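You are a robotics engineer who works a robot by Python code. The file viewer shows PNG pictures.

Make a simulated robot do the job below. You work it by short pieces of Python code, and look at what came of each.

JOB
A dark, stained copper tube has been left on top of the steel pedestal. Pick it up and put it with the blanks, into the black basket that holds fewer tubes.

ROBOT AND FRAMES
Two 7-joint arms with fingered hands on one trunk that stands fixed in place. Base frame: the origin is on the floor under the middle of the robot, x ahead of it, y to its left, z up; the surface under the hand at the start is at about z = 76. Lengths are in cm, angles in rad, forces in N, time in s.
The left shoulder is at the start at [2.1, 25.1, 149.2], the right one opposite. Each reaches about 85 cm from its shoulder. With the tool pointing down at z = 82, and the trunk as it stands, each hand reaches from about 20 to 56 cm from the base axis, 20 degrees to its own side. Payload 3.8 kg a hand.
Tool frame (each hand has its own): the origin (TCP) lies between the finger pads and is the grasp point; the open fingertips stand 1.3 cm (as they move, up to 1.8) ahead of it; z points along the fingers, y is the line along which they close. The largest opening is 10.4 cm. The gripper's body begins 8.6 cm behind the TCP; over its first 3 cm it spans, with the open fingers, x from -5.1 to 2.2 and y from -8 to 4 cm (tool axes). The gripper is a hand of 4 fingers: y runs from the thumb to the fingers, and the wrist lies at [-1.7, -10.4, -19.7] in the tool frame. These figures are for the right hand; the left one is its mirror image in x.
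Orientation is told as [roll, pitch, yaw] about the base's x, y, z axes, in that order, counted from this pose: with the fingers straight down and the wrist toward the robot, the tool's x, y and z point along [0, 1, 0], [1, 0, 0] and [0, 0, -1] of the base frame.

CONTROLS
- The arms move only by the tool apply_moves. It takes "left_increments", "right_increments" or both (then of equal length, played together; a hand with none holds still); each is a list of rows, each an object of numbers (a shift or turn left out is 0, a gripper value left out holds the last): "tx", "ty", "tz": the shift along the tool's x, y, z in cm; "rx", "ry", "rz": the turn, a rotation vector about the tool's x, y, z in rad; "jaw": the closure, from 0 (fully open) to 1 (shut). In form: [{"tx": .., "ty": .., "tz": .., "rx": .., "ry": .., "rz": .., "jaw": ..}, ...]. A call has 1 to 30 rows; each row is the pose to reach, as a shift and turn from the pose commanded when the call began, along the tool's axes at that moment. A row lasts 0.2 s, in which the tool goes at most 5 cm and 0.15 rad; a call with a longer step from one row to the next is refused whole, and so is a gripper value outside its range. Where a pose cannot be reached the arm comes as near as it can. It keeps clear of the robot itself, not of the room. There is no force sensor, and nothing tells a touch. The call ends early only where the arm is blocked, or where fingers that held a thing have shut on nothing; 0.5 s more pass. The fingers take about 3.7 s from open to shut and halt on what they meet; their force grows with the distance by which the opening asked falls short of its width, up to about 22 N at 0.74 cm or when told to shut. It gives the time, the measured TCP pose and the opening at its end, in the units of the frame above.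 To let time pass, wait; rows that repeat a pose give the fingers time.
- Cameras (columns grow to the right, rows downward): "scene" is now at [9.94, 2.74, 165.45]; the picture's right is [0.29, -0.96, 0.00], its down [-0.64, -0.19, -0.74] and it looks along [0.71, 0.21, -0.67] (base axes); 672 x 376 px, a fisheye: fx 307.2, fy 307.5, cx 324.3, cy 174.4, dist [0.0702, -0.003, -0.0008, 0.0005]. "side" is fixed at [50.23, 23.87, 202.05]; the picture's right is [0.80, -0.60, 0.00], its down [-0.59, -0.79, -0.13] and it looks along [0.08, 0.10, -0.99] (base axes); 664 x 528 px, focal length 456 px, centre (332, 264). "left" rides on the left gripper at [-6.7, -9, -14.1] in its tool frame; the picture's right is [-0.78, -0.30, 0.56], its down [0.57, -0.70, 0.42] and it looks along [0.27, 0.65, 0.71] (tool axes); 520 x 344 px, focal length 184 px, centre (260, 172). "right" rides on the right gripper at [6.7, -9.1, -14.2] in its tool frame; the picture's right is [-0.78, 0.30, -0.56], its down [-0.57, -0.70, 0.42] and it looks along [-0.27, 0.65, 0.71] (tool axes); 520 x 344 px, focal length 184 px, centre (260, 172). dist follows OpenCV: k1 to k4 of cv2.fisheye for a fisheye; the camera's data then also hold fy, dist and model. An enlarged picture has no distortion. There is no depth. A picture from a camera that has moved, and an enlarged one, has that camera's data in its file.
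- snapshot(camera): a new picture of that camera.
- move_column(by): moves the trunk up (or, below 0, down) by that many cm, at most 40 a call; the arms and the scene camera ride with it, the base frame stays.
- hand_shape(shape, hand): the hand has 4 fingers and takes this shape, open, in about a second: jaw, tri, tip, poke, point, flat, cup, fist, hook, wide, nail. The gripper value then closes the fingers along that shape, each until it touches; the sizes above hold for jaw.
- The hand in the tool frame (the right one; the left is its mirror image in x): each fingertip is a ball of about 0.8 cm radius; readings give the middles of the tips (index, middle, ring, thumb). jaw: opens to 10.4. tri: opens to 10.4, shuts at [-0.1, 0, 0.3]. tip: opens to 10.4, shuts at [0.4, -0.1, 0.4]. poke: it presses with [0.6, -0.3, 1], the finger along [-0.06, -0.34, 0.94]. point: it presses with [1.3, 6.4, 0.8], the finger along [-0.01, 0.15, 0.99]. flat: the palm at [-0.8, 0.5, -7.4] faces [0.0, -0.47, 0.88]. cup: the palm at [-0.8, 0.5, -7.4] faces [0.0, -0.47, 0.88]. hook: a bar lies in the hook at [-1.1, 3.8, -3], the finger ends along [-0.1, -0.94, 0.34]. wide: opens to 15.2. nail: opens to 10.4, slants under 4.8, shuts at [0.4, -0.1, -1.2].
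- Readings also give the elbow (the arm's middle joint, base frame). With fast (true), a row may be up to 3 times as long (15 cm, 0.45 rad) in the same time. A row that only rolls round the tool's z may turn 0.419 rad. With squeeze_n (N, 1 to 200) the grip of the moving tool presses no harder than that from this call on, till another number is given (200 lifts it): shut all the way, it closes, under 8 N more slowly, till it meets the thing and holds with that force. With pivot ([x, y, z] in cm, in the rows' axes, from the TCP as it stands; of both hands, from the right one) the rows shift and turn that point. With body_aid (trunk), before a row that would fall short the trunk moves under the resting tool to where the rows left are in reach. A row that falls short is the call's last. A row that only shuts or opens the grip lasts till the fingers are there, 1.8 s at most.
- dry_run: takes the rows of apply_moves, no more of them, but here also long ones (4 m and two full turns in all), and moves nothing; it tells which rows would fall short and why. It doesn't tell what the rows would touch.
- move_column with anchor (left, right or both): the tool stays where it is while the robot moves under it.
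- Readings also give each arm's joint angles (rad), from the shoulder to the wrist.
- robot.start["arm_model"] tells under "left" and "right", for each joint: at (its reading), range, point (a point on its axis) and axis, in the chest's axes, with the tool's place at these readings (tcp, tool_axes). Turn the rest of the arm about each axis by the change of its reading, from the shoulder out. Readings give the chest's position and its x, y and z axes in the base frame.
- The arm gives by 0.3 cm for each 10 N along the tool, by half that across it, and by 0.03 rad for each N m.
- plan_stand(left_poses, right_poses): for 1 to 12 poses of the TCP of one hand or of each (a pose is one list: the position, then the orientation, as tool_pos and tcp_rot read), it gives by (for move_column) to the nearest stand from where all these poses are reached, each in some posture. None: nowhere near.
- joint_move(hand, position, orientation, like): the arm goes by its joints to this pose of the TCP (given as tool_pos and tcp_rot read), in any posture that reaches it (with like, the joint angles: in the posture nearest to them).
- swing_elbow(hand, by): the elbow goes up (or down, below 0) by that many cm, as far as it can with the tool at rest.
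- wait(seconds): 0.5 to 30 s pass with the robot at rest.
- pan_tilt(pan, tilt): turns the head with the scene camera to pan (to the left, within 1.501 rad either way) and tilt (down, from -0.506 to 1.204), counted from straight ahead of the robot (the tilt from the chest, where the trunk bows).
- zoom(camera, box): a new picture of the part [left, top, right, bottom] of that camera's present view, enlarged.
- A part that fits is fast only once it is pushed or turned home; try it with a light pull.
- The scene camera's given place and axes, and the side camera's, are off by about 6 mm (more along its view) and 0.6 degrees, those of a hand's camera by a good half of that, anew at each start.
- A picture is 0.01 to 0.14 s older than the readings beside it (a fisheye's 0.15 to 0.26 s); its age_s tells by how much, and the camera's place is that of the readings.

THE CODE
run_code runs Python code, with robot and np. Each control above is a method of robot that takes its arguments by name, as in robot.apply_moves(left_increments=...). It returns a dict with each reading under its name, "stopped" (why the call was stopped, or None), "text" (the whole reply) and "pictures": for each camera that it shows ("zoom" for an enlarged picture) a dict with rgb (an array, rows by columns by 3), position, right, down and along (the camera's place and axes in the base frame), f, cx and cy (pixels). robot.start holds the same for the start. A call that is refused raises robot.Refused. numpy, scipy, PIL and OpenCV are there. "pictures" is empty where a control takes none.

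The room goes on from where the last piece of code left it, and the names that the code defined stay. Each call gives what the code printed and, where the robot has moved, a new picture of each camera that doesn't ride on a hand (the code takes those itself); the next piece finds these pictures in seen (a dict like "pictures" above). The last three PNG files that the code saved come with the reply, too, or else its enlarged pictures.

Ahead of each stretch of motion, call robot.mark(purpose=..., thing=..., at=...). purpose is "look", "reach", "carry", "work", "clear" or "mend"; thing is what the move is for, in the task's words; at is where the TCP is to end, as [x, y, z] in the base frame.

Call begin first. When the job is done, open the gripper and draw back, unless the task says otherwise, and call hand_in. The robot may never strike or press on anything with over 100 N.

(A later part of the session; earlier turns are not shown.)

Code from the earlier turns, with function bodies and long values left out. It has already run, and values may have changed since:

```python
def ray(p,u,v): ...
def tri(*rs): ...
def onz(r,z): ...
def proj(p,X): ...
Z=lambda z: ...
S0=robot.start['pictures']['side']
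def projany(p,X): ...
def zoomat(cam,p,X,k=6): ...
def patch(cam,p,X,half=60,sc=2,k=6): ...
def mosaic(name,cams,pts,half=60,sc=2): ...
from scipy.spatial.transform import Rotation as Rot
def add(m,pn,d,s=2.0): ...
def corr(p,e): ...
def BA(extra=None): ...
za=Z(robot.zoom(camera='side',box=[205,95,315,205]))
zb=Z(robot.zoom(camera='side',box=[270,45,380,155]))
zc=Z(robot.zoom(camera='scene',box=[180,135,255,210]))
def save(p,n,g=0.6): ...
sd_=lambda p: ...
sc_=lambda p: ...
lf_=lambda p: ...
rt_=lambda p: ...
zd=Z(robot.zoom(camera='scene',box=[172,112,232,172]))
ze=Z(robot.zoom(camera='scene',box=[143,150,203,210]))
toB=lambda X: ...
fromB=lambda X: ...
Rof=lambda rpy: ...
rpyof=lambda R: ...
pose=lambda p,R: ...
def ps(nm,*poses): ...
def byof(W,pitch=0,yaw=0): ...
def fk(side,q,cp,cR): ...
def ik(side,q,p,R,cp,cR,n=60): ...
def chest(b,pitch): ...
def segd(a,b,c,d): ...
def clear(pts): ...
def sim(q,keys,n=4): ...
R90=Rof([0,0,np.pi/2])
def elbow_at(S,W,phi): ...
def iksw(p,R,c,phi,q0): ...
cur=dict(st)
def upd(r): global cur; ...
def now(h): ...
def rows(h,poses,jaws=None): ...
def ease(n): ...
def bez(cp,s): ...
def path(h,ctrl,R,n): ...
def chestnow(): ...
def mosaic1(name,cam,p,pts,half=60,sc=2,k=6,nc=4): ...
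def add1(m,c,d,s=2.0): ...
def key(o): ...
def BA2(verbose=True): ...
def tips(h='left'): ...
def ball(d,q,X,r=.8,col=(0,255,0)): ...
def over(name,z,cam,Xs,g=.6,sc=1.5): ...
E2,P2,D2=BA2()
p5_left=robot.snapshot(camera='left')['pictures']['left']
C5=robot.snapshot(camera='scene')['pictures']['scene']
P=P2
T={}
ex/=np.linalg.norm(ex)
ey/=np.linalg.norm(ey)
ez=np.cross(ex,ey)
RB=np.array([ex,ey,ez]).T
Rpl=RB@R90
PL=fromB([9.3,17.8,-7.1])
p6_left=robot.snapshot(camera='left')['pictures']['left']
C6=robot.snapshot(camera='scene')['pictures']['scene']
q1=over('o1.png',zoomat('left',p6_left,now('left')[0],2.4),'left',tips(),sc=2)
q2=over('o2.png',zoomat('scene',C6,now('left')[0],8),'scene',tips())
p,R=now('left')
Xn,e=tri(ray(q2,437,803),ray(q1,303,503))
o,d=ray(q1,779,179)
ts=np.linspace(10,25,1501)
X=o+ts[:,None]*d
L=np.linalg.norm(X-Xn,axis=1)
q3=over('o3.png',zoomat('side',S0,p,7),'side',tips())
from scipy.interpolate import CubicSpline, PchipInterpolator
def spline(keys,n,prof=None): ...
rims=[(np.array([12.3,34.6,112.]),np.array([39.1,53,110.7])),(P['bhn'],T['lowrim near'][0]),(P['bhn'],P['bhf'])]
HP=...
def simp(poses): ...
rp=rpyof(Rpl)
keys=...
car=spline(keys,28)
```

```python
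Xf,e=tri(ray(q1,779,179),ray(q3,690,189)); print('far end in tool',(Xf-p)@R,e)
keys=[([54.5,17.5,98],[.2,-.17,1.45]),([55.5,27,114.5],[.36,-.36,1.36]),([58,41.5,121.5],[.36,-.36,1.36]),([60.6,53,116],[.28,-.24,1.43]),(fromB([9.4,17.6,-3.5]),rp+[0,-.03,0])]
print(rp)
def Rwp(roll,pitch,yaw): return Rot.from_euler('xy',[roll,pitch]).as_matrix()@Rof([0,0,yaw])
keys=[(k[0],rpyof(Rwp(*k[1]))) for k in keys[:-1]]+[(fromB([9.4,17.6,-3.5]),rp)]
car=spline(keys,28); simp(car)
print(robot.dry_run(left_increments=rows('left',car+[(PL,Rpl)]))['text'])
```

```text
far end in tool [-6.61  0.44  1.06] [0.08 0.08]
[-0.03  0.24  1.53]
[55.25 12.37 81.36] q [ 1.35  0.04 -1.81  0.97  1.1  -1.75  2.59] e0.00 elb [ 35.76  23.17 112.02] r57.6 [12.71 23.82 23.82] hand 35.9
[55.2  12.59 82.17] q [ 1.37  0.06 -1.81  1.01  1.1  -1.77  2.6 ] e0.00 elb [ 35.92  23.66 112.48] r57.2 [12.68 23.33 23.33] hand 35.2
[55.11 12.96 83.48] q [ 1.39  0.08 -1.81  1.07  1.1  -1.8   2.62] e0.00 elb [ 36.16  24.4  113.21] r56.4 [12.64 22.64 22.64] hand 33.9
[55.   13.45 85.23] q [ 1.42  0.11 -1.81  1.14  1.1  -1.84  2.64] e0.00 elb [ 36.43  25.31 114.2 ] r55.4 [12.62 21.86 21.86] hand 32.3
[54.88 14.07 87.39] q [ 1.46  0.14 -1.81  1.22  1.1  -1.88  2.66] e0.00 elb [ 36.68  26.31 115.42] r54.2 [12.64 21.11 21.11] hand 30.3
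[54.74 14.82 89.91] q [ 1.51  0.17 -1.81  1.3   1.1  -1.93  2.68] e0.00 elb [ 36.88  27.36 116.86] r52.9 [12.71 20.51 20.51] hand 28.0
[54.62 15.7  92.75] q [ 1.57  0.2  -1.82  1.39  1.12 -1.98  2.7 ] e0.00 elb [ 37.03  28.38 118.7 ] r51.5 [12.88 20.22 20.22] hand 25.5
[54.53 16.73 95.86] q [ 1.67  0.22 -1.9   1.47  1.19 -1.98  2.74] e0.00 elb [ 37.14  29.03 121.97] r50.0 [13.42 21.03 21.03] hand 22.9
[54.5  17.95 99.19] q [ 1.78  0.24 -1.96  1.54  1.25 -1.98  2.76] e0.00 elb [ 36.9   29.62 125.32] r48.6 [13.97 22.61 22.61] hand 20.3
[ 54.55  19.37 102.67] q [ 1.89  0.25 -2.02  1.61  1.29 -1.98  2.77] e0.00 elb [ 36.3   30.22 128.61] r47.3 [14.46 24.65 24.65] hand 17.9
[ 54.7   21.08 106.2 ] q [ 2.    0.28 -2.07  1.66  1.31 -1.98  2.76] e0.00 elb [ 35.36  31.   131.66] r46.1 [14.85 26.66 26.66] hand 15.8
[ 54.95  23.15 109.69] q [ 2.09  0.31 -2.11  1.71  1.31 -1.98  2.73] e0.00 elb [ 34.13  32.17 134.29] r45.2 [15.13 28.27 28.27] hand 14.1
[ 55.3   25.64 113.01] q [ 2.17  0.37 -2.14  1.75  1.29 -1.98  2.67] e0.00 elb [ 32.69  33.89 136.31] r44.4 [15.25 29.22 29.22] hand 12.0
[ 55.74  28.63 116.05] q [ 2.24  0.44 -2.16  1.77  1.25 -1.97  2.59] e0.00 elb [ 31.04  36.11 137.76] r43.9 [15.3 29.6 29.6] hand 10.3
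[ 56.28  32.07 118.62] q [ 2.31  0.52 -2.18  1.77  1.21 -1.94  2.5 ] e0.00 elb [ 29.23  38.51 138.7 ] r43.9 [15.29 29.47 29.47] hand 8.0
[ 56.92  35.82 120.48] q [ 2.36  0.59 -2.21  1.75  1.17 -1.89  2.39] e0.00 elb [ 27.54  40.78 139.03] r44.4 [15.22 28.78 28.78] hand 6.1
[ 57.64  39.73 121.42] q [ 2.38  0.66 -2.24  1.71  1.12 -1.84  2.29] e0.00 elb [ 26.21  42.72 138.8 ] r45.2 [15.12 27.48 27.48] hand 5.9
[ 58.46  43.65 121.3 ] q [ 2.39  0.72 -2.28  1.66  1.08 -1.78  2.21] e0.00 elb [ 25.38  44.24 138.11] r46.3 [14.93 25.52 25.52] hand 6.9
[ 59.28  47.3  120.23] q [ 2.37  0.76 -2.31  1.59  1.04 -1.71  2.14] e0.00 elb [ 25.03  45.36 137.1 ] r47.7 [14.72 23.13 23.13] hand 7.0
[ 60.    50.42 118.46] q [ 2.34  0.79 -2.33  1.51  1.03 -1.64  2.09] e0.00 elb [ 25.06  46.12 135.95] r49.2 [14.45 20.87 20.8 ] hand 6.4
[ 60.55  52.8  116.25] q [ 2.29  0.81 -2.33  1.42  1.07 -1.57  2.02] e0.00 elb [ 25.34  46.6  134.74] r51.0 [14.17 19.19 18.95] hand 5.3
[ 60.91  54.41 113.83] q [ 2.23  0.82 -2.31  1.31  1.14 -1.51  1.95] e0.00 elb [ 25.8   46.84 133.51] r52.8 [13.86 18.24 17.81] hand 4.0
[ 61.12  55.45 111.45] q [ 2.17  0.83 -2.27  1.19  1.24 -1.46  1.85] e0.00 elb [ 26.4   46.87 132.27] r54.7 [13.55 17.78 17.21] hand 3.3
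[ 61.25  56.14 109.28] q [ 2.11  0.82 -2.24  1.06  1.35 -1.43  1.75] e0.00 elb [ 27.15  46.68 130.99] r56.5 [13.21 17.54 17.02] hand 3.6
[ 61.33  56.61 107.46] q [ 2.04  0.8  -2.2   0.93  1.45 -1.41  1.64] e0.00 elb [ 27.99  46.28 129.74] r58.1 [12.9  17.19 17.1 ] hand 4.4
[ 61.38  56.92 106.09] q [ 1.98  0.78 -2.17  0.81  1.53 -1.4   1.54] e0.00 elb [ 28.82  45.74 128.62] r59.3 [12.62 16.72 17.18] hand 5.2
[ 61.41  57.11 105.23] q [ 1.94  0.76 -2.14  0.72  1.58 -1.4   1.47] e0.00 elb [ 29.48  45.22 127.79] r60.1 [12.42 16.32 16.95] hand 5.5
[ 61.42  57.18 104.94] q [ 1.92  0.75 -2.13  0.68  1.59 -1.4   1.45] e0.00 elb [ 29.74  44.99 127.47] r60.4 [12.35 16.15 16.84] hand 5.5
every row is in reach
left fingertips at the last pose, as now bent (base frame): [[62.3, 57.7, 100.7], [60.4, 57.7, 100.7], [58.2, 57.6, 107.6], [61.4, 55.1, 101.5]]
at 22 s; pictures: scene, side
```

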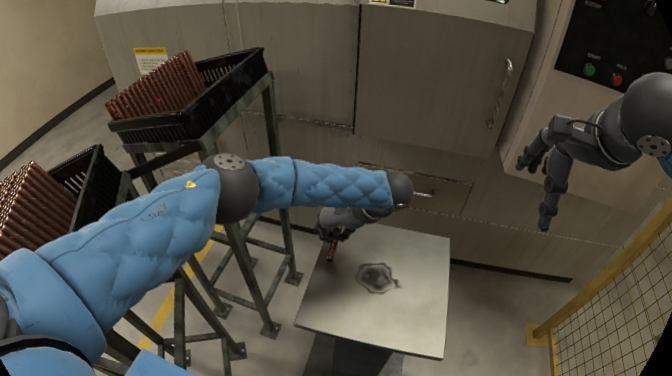

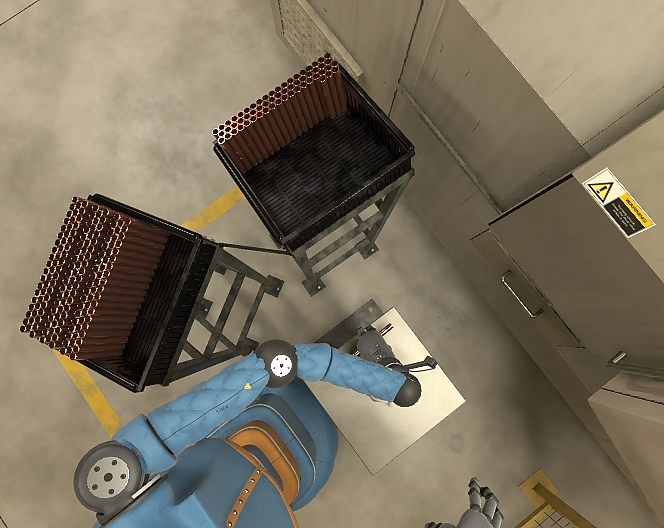

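```python
robot.mark(purpose='carry',thing='dark, stained copper tube',at=[float(a) for a in PL])
upd(robot.apply_moves(left_increments=rows('left',car)))
p7_left=robot.snapshot(camera='left')['pictures']['left']; C7=robot.snapshot(camera='scene')['pictures']['scene']
p,R=now('left'); print(toB(p), clear(fk('left',cur['left_joint angles'],*chestnow())[2]))
q1=over('o1.png',zoomat('left',p7_left,p,2.0),'left',tips()+[p+R@[-6.57,.4,1.03]],sc=2)
q2=over('o2.png',p7_left,'left',[],sc=2)
q3=over('o3.png',zoomat('side',S0,p,3),'side',tips())
```

```text
time: 29.2
left_tool_pos: [61.45, 57.03, 105.02]
left_tcp_rot: [-0.032, 0.243, 1.534]
left_opening: 1.49
left_shape: tri
left_fingertips: [[-0.78, 1.55, 0.43], [1.0, 1.48, 0.42], [2.99, -0.4, -6.37], [-0.01, -1.01, 0.19]]
left_joint angles: [1.881, 0.796, -1.943, 0.742, 1.433, -1.477, 1.482]
left_elbow: [29.11, 45.97, 126.54]
right_tool_pos: [47.19, -18.3, 111.93]
right_tcp_rot: [-0.002, 0.003, -0.002]
right_opening: 10.38
right_shape: jaw
right_fingertips: [[1.24, 5.86, 0.26], [-1.08, 5.96, 0.43], [-3.54, 5.93, -0.09], [-0.01, -6.04, 0.12]]
right_joint angles: [1.649, 0.852, -1.225, 2.206, -2.0, 1.682, -1.885]
right_elbow: [28.19, -47.62, 123.12]
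left joints allow a turn about the tool's z of: [1.745, -0.175]
trunk travel left (down, up): [-37.2, 38.4]
chest position: [3.49, 0.08, 122.19]
chest axes: [[0.9967, -0.0001, -0.0818], [0.0, 1.0, -0.0006], [0.0818, 0.0006, 0.9967]]
head pan, tilt: [0.29, 0.731]
[ 9.44 17.44 -3.46] [11.99 16.29 16.96]
at 29 s; pictures: scene, side, o1.png, o2.png, o3.png
```

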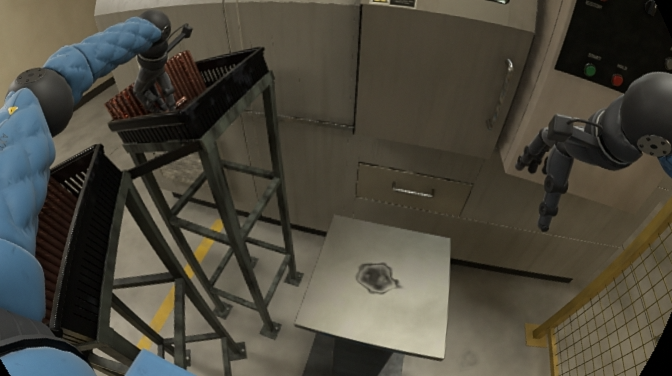

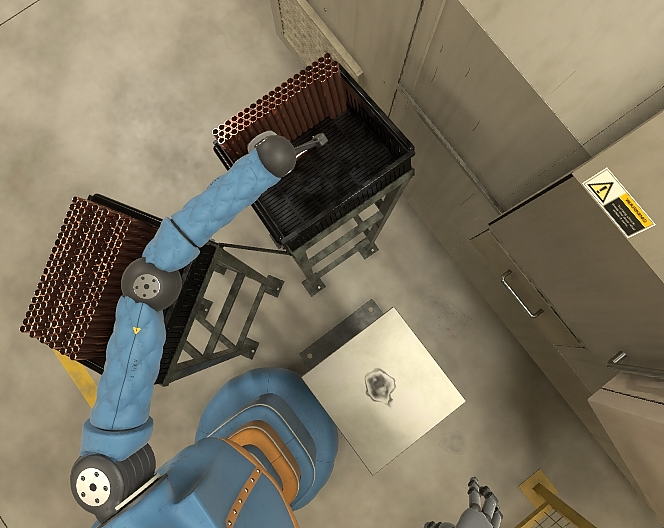

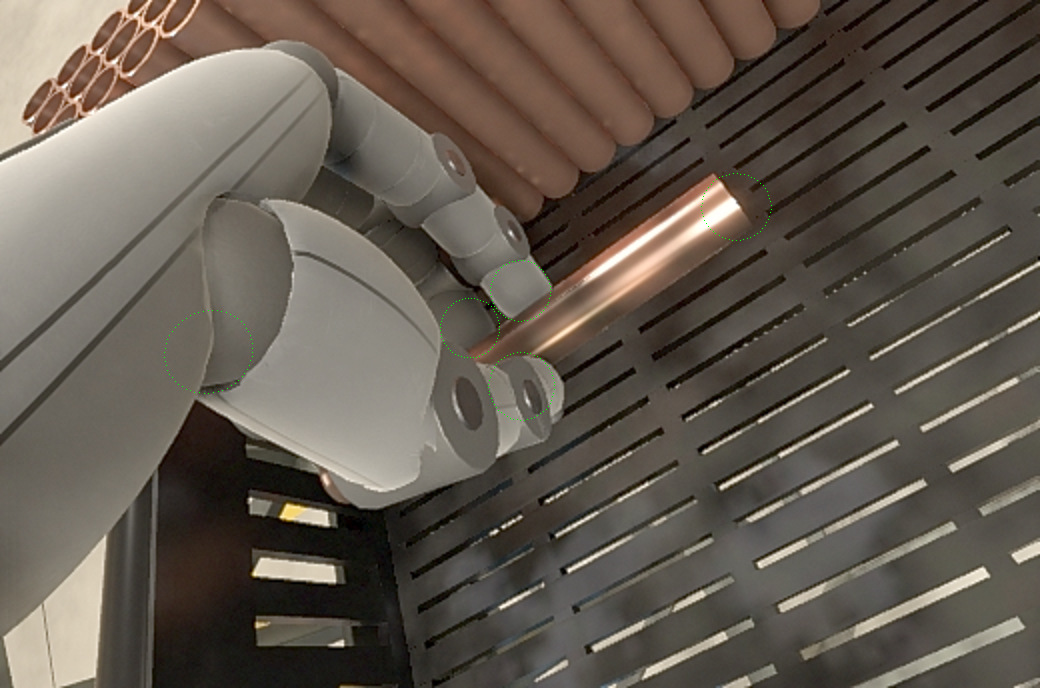

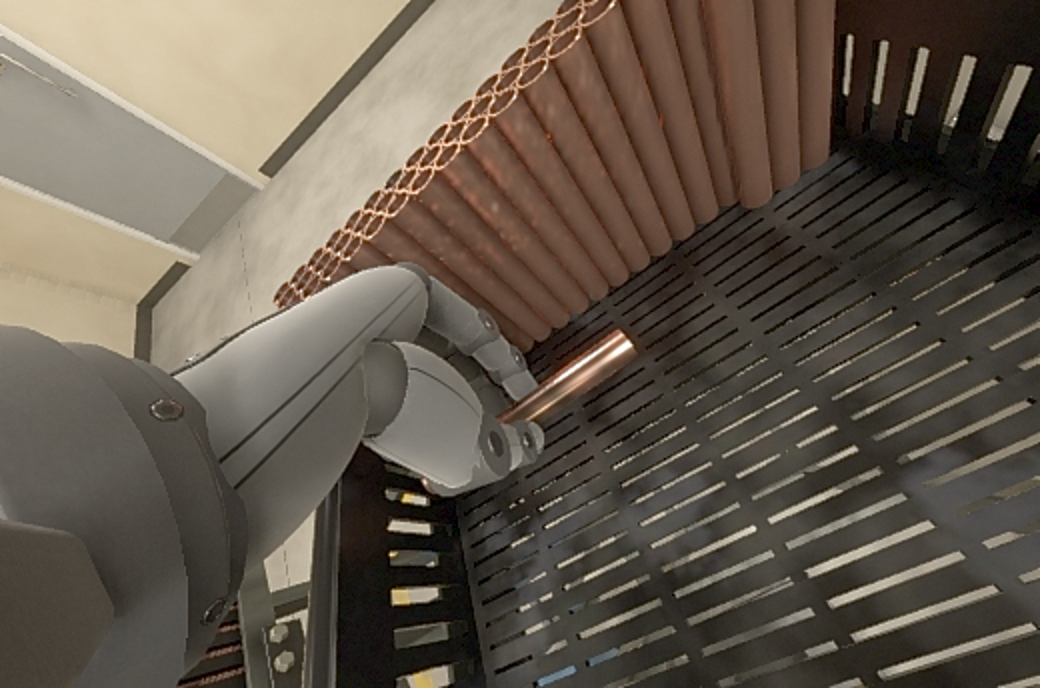

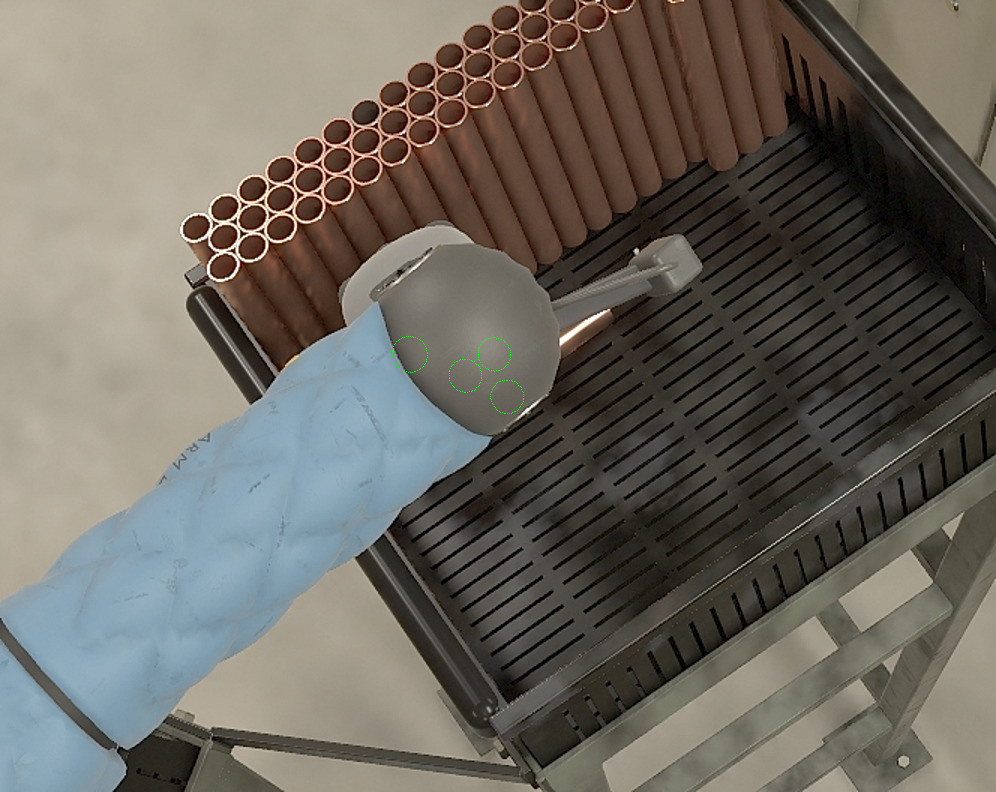

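```python
X,e=tri(ray(q2,757,208),ray(q3,722,170)); print('foot',toB(X),e)
assert abs(toB(X)[2]+8.6)<.6
PL=fromB([9.4,18.3,-6.8])
robot.mark(purpose='carry',thing='dark, stained copper tube',at=[float(a) for a in PL])
dn=path('left',[PL],Rpl,6)
upd(robot.apply_moves(left_increments=rows('left',dn)))
p8_left=robot.snapshot(camera='left')['pictures']['left']
p,R=now('left'); print(toB(p), clear(fk('left',cur['left_joint angles'],*chestnow())[2]))
q1b=over('o1.png',zoomat('left',p8_left,p,2.0),'left',tips()+[p+R@[-6.57,.4,1.03]],sc=2)
```

```text
foot [25.98 23.26 -8.1 ] [0.02 0.02]
time: 30.8
left_tool_pos: [61.48, 57.04, 101.65]
left_tcp_rot: [-0.041, 0.247, 1.523]
left_opening: 1.52
left_shape: tri
left_fingertips: [[-0.78, 1.55, 0.43], [1.0, 1.48, 0.42], [2.99, -0.4, -6.37], [-0.01, -1.01, 0.19]]
left_joint angles: [1.817, 0.815, -1.927, 0.771, 1.421, -1.417, 1.513]
left_elbow: [28.88, 46.57, 125.08]
right_tool_pos: [47.18, -18.29, 111.94]
right_tcp_rot: [-0.002, 0.003, -0.002]
right_opening: 10.38
right_shape: jaw
right_fingertips: [[1.24, 5.86, 0.26], [-1.08, 5.96, 0.43], [-3.54, 5.93, -0.09], [-0.01, -6.04, 0.12]]
right_joint angles: [1.649, 0.852, -1.225, 2.206, -2.0, 1.681, -1.885]
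right_elbow: [28.28, -47.57, 123.17]
left joints allow a turn about the tool's z of: [1.745, -0.175]
trunk travel left (down, up): [-37.2, 38.4]
chest position: [3.47, 0.08, 122.2]
chest axes: [[0.9967, 0.0, -0.0816], [-0.0001, 1.0, -0.0006], [0.0816, 0.0006, 0.9967]]
head pan, tilt: [0.29, 0.731]
[ 9.36 18.27 -6.72] [11.48 13.51 14.71]
at 31 s; pictures: scene, side, o1.png
```

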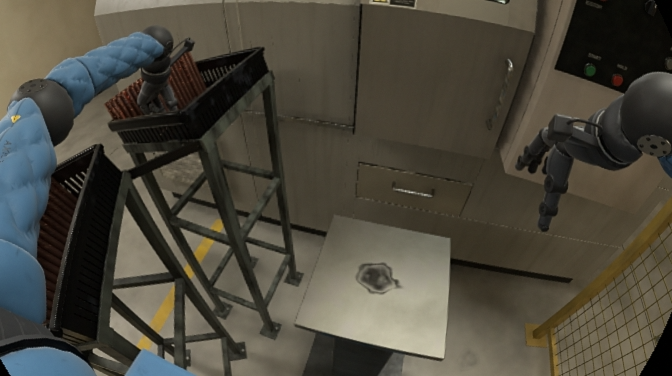

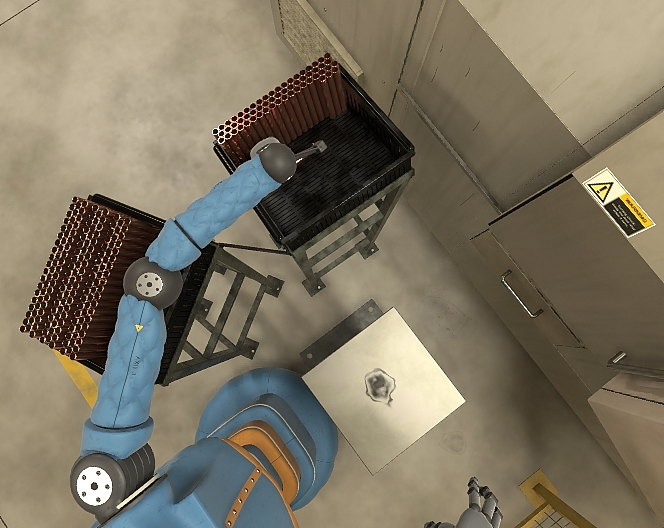

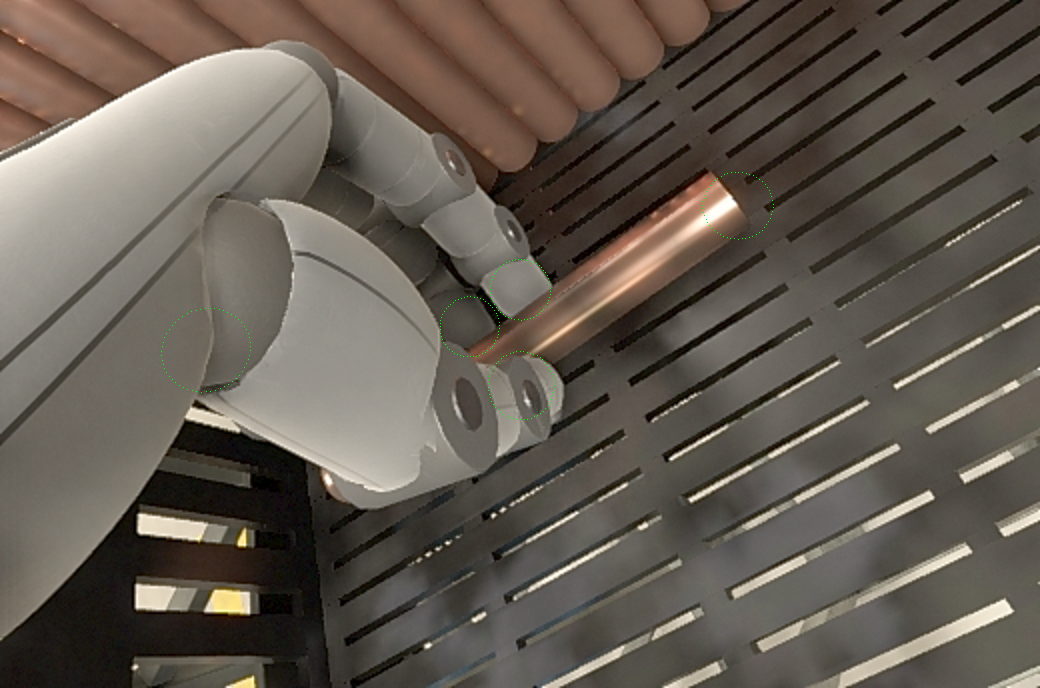

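```python
robot.mark(purpose='clear',thing='dark, stained copper tube',at=[55,45,125])
upd(robot.apply_moves(left_increments=[{'jaw':.8},{'jaw':.73},{'jaw':.66}]))
p9_left=robot.snapshot(camera='left')['pictures']['left']
p,R=now('left')
over('o1.png',zoomat('left',p9_left,p,2.0),'left',[],sc=2)
keys=[(fromB([9.4,18.0,-3.5]),rp+[0,0,0]),([60.3,54,115],rpyof(Rwp(.28,-.22,1.44))),([55,45,125],rpyof(Rwp(.36,-.42,1.33)))]
out=spline(keys,16); simp(out)
print(robot.dry_run(left_increments=rows('left',out))['text'])
```

```text
time: 32.9
left_tool_pos: [61.49, 57.01, 101.63]
left_tcp_rot: [-0.039, 0.247, 1.523]
left_opening: 3.65
left_shape: tri
left_fingertips: [[-0.92, 2.6, 0.38], [1.07, 2.5, 0.45], [3.02, -0.69, -5.44], [-0.02, -2.89, 0.29]]
left_joint angles: [1.817, 0.815, -1.927, 0.771, 1.421, -1.417, 1.513]
left_elbow: [28.88, 46.57, 125.08]
right_tool_pos: [47.19, -18.29, 111.93]
right_tcp_rot: [-0.002, 0.003, -0.002]
right_opening: 10.38
right_shape: jaw
right_fingertips: [[1.24, 5.86, 0.26], [-1.08, 5.96, 0.43], [-3.54, 5.93, -0.09], [-0.01, -6.04, 0.12]]
right_joint angles: [1.649, 0.852, -1.225, 2.206, -2.0, 1.681, -1.885]
right_elbow: [28.28, -47.57, 123.17]
left joints allow a turn about the tool's z of: [1.745, -0.175]
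trunk travel left (down, up): [-37.2, 38.4]
chest position: [3.48, 0.08, 122.19]
chest axes: [[0.9967, 0.0, -0.0817], [0.0, 1.0, -0.0006], [0.0817, 0.0006, 0.9967]]
head pan, tilt: [0.29, 0.731]
[ 61.49  57.08 101.95] q [ 1.81  0.8  -1.92  0.72  1.43 -1.41  1.49] e0.00 elb [ 29.52  46.05 124.98] r60.1 [11.45 13.46 14.68] hand 6.5
[ 61.47  57.28 102.84] q [ 1.82  0.79 -1.92  0.7   1.44 -1.43  1.46] e0.00 elb [ 29.65  45.86 125.3 ] r60.3 [11.58 14.25 15.35] hand 6.0
[ 61.45  57.51 104.22] q [ 1.84  0.78 -1.92  0.68  1.44 -1.45  1.44] e0.00 elb [ 29.74  45.66 125.87] r60.4 [11.77 15.38 16.3 ] hand 5.6
[ 61.4   57.57 106.03] q [ 1.88  0.79 -1.93  0.73  1.4  -1.47  1.47] e0.00 elb [ 29.31  45.97 126.83] r60.1 [12.03 16.66 17.31] hand 5.0
[ 61.3   57.25 108.15] q [ 1.95  0.83 -1.97  0.87  1.32 -1.5   1.57] e0.00 elb [ 28.24  46.82 128.14] r58.7 [12.35 17.74 18.04] hand 3.8
[ 61.1   56.48 110.47] q [ 2.03  0.86 -2.03  1.06  1.2  -1.53  1.72] e0.00 elb [ 27.04  47.62 129.5 ] r56.4 [12.7  18.16 18.  ] hand 3.1
[ 60.77  55.32 112.85] q [ 2.1   0.88 -2.08  1.25  1.07 -1.59  1.86] e0.00 elb [ 26.1   48.09 130.69] r53.7 [13.   17.94 17.64] hand 3.4
[ 60.26  53.89 115.16] q [ 2.16  0.88 -2.12  1.41  0.95 -1.66  1.96] e0.00 elb [ 25.46  48.28 131.67] r51.1 [13.27 17.99 17.85] hand 4.4
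[ 59.55  52.36 117.26] q [ 2.2   0.89 -2.14  1.53  0.87 -1.72  2.02] e0.00 elb [ 24.93  48.38 132.5 ] r48.9 [13.48 18.83 18.83] hand 5.6
[ 58.7   50.8  119.15] q [ 2.24  0.89 -2.15  1.62  0.84 -1.78  2.06] e0.00 elb [ 24.4   48.48 133.25] r47.1 [13.67 20.29 20.29] hand 6.8
[ 57.8   49.29 120.79] q [ 2.28  0.9  -2.14  1.69  0.84 -1.83  2.08] e0.00 elb [ 23.89  48.56 133.92] r45.7 [13.84 22.07 22.07] hand 7.8
[ 56.92  47.9  122.2 ] q [ 2.31  0.9  -2.12  1.74  0.85 -1.86  2.09] e0.00 elb [ 23.45  48.62 134.51] r44.6 [13.99 23.89 23.89] hand 8.7
[ 56.15  46.72 123.36] q [ 2.34  0.9  -2.1   1.77  0.88 -1.89  2.1 ] e0.00 elb [ 23.08  48.64 134.99] r43.8 [14.1  25.51 25.51] hand 9.4
[ 55.54  45.8  124.24] q [ 2.36  0.9  -2.08  1.8   0.9  -1.92  2.11] e0.00 elb [ 22.82  48.63 135.37] r43.3 [14.18 26.79 26.79] hand 10.0
[ 55.14  45.21 124.8 ] q [ 2.37  0.9  -2.06  1.81  0.92 -1.93  2.12] e0.00 elb [ 22.67  48.6  135.61] r42.9 [14.23 27.6  27.6 ] hand 10.4
[ 55.  45. 125.] q [ 2.37  0.9  -2.06  1.82  0.92 -1.93  2.12] e0.00 elb [ 22.61  48.6  135.69] r42.8 [14.25 27.89 27.89] hand 10.5
every row is in reach
left fingertips at the last pose, as now bent (base frame): [[56.2, 47.3, 125.9], [54.4, 47.8, 125.3], [50.1, 43.2, 128.3], [54.9, 42.7, 123.5]]
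at 33 s; pictures: scene, side, o1.png
```

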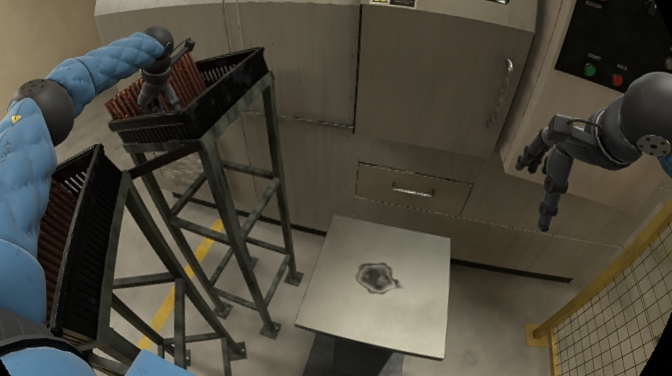

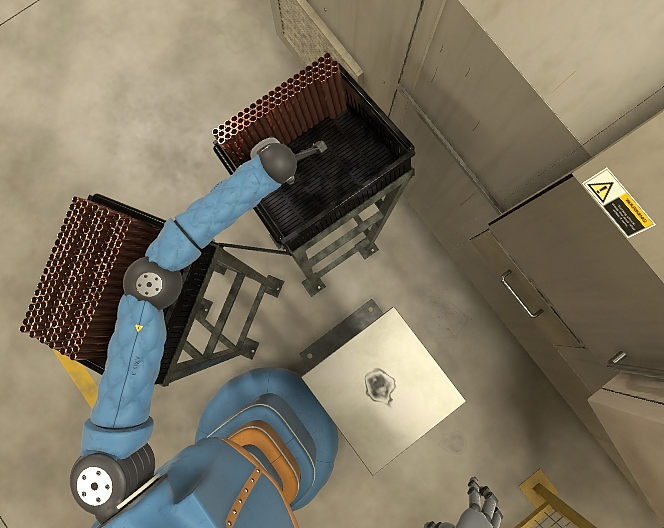

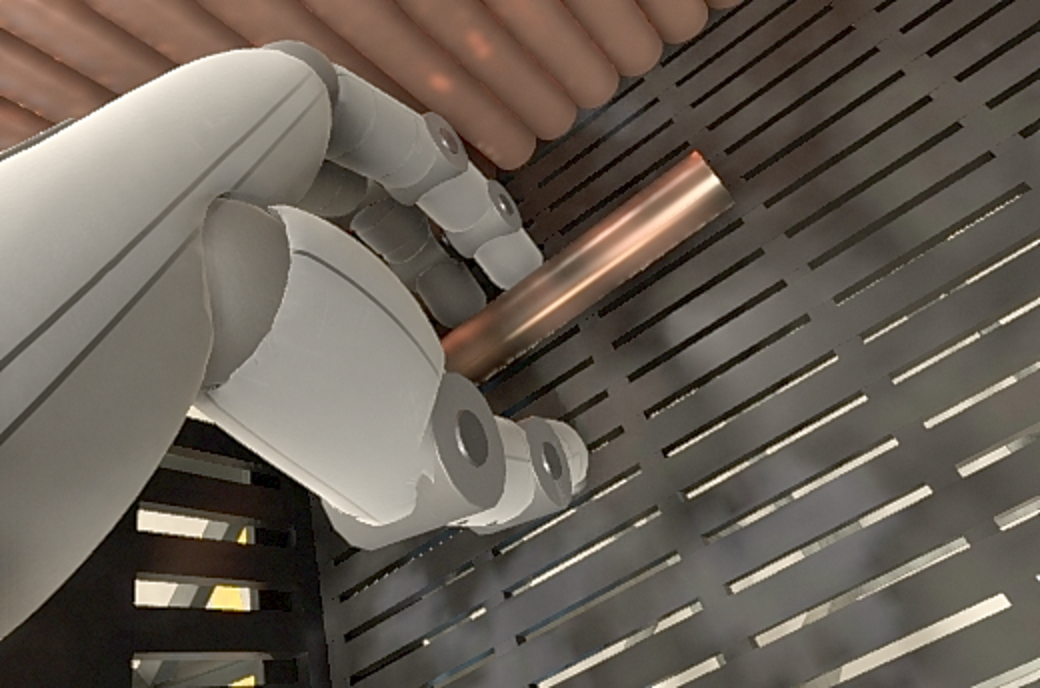

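```python
out=spline(keys,18)
jw=[.66]*8+list(np.linspace(.6,0,10))
upd(robot.apply_moves(left_increments=rows('left',out,jw)))
zz=Z(robot.zoom(camera='side',box=[195,40,435,280])); save(zz,'f1.png',.7)
pf=robot.snapshot(camera='left')['pictures']['left']; over('f2.png',pf,'left',[],sc=2)
```

```text
time: 37.2
left_tool_pos: [55.03, 45.13, 125.0]
left_tcp_rot: [-0.358, -0.422, 1.485]
left_opening: 10.39
left_shape: tri
left_fingertips: [[-1.24, 5.8, 0.28], [1.06, 5.87, 0.43], [3.02, -0.69, -5.44], [0.07, -6.01, 0.1]]
left_joint angles: [2.414, 0.888, -2.107, 1.822, 0.951, -1.922, 2.135]
left_elbow: [21.95, 48.57, 136.36]
right_tool_pos: [47.2, -18.33, 111.92]
right_tcp_rot: [-0.001, 0.004, -0.002]
right_opening: 10.38
right_shape: jaw
right_fingertips: [[1.24, 5.86, 0.26], [-1.08, 5.96, 0.43], [-3.54, 5.93, -0.09], [-0.01, -6.04, 0.12]]
right_joint angles: [1.649, 0.852, -1.225, 2.204, -1.998, 1.682, -1.885]
right_elbow: [28.3, -47.36, 123.24]
left joints allow a turn about the tool's z of: [4.712, -1.222]
trunk travel left (down, up): [-37.2, 38.4]
chest position: [3.46, 0.04, 122.15]
chest axes: [[0.9967, 0.0, -0.0817], [0.0, 1.0, -0.0003], [0.0817, 0.0003, 0.9967]]
head pan, tilt: [0.29, 0.731]
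at 37 s; pictures: scene, side, f1.png, f2.png
```

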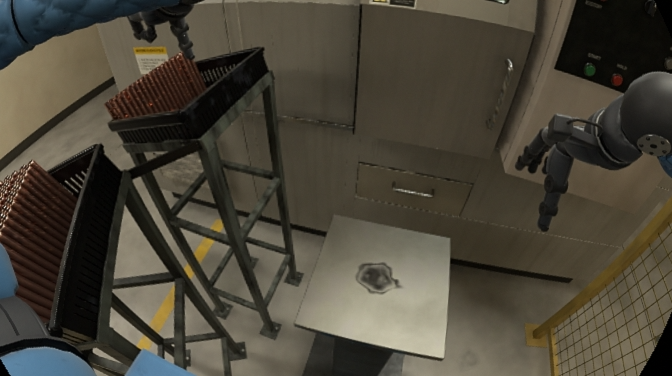

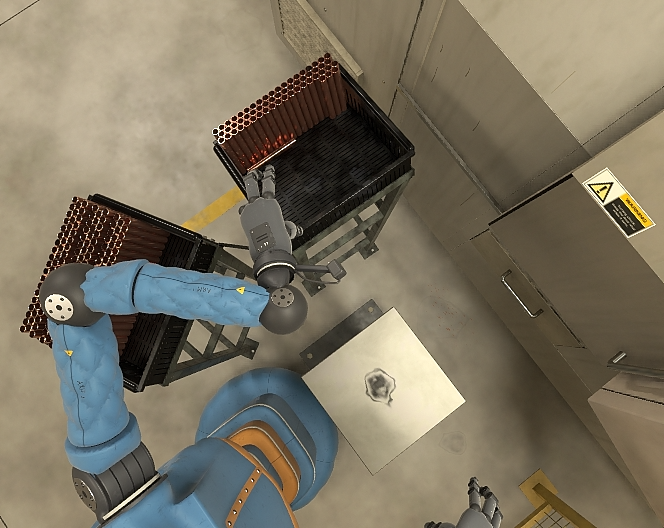

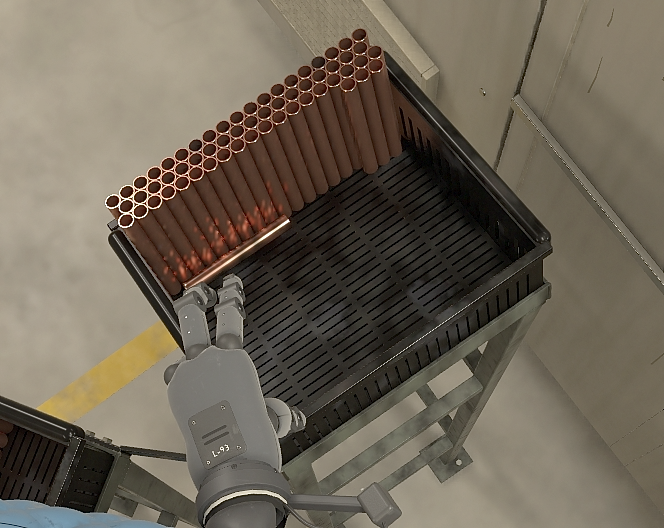

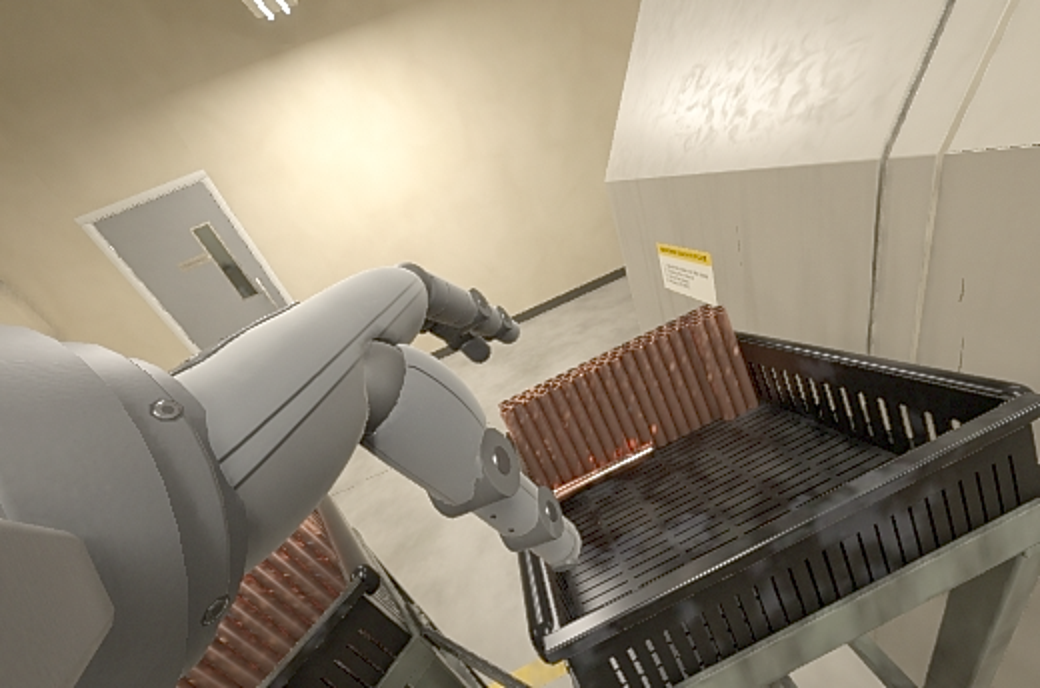

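Request:
hand_in()

```text
Handed in.
```

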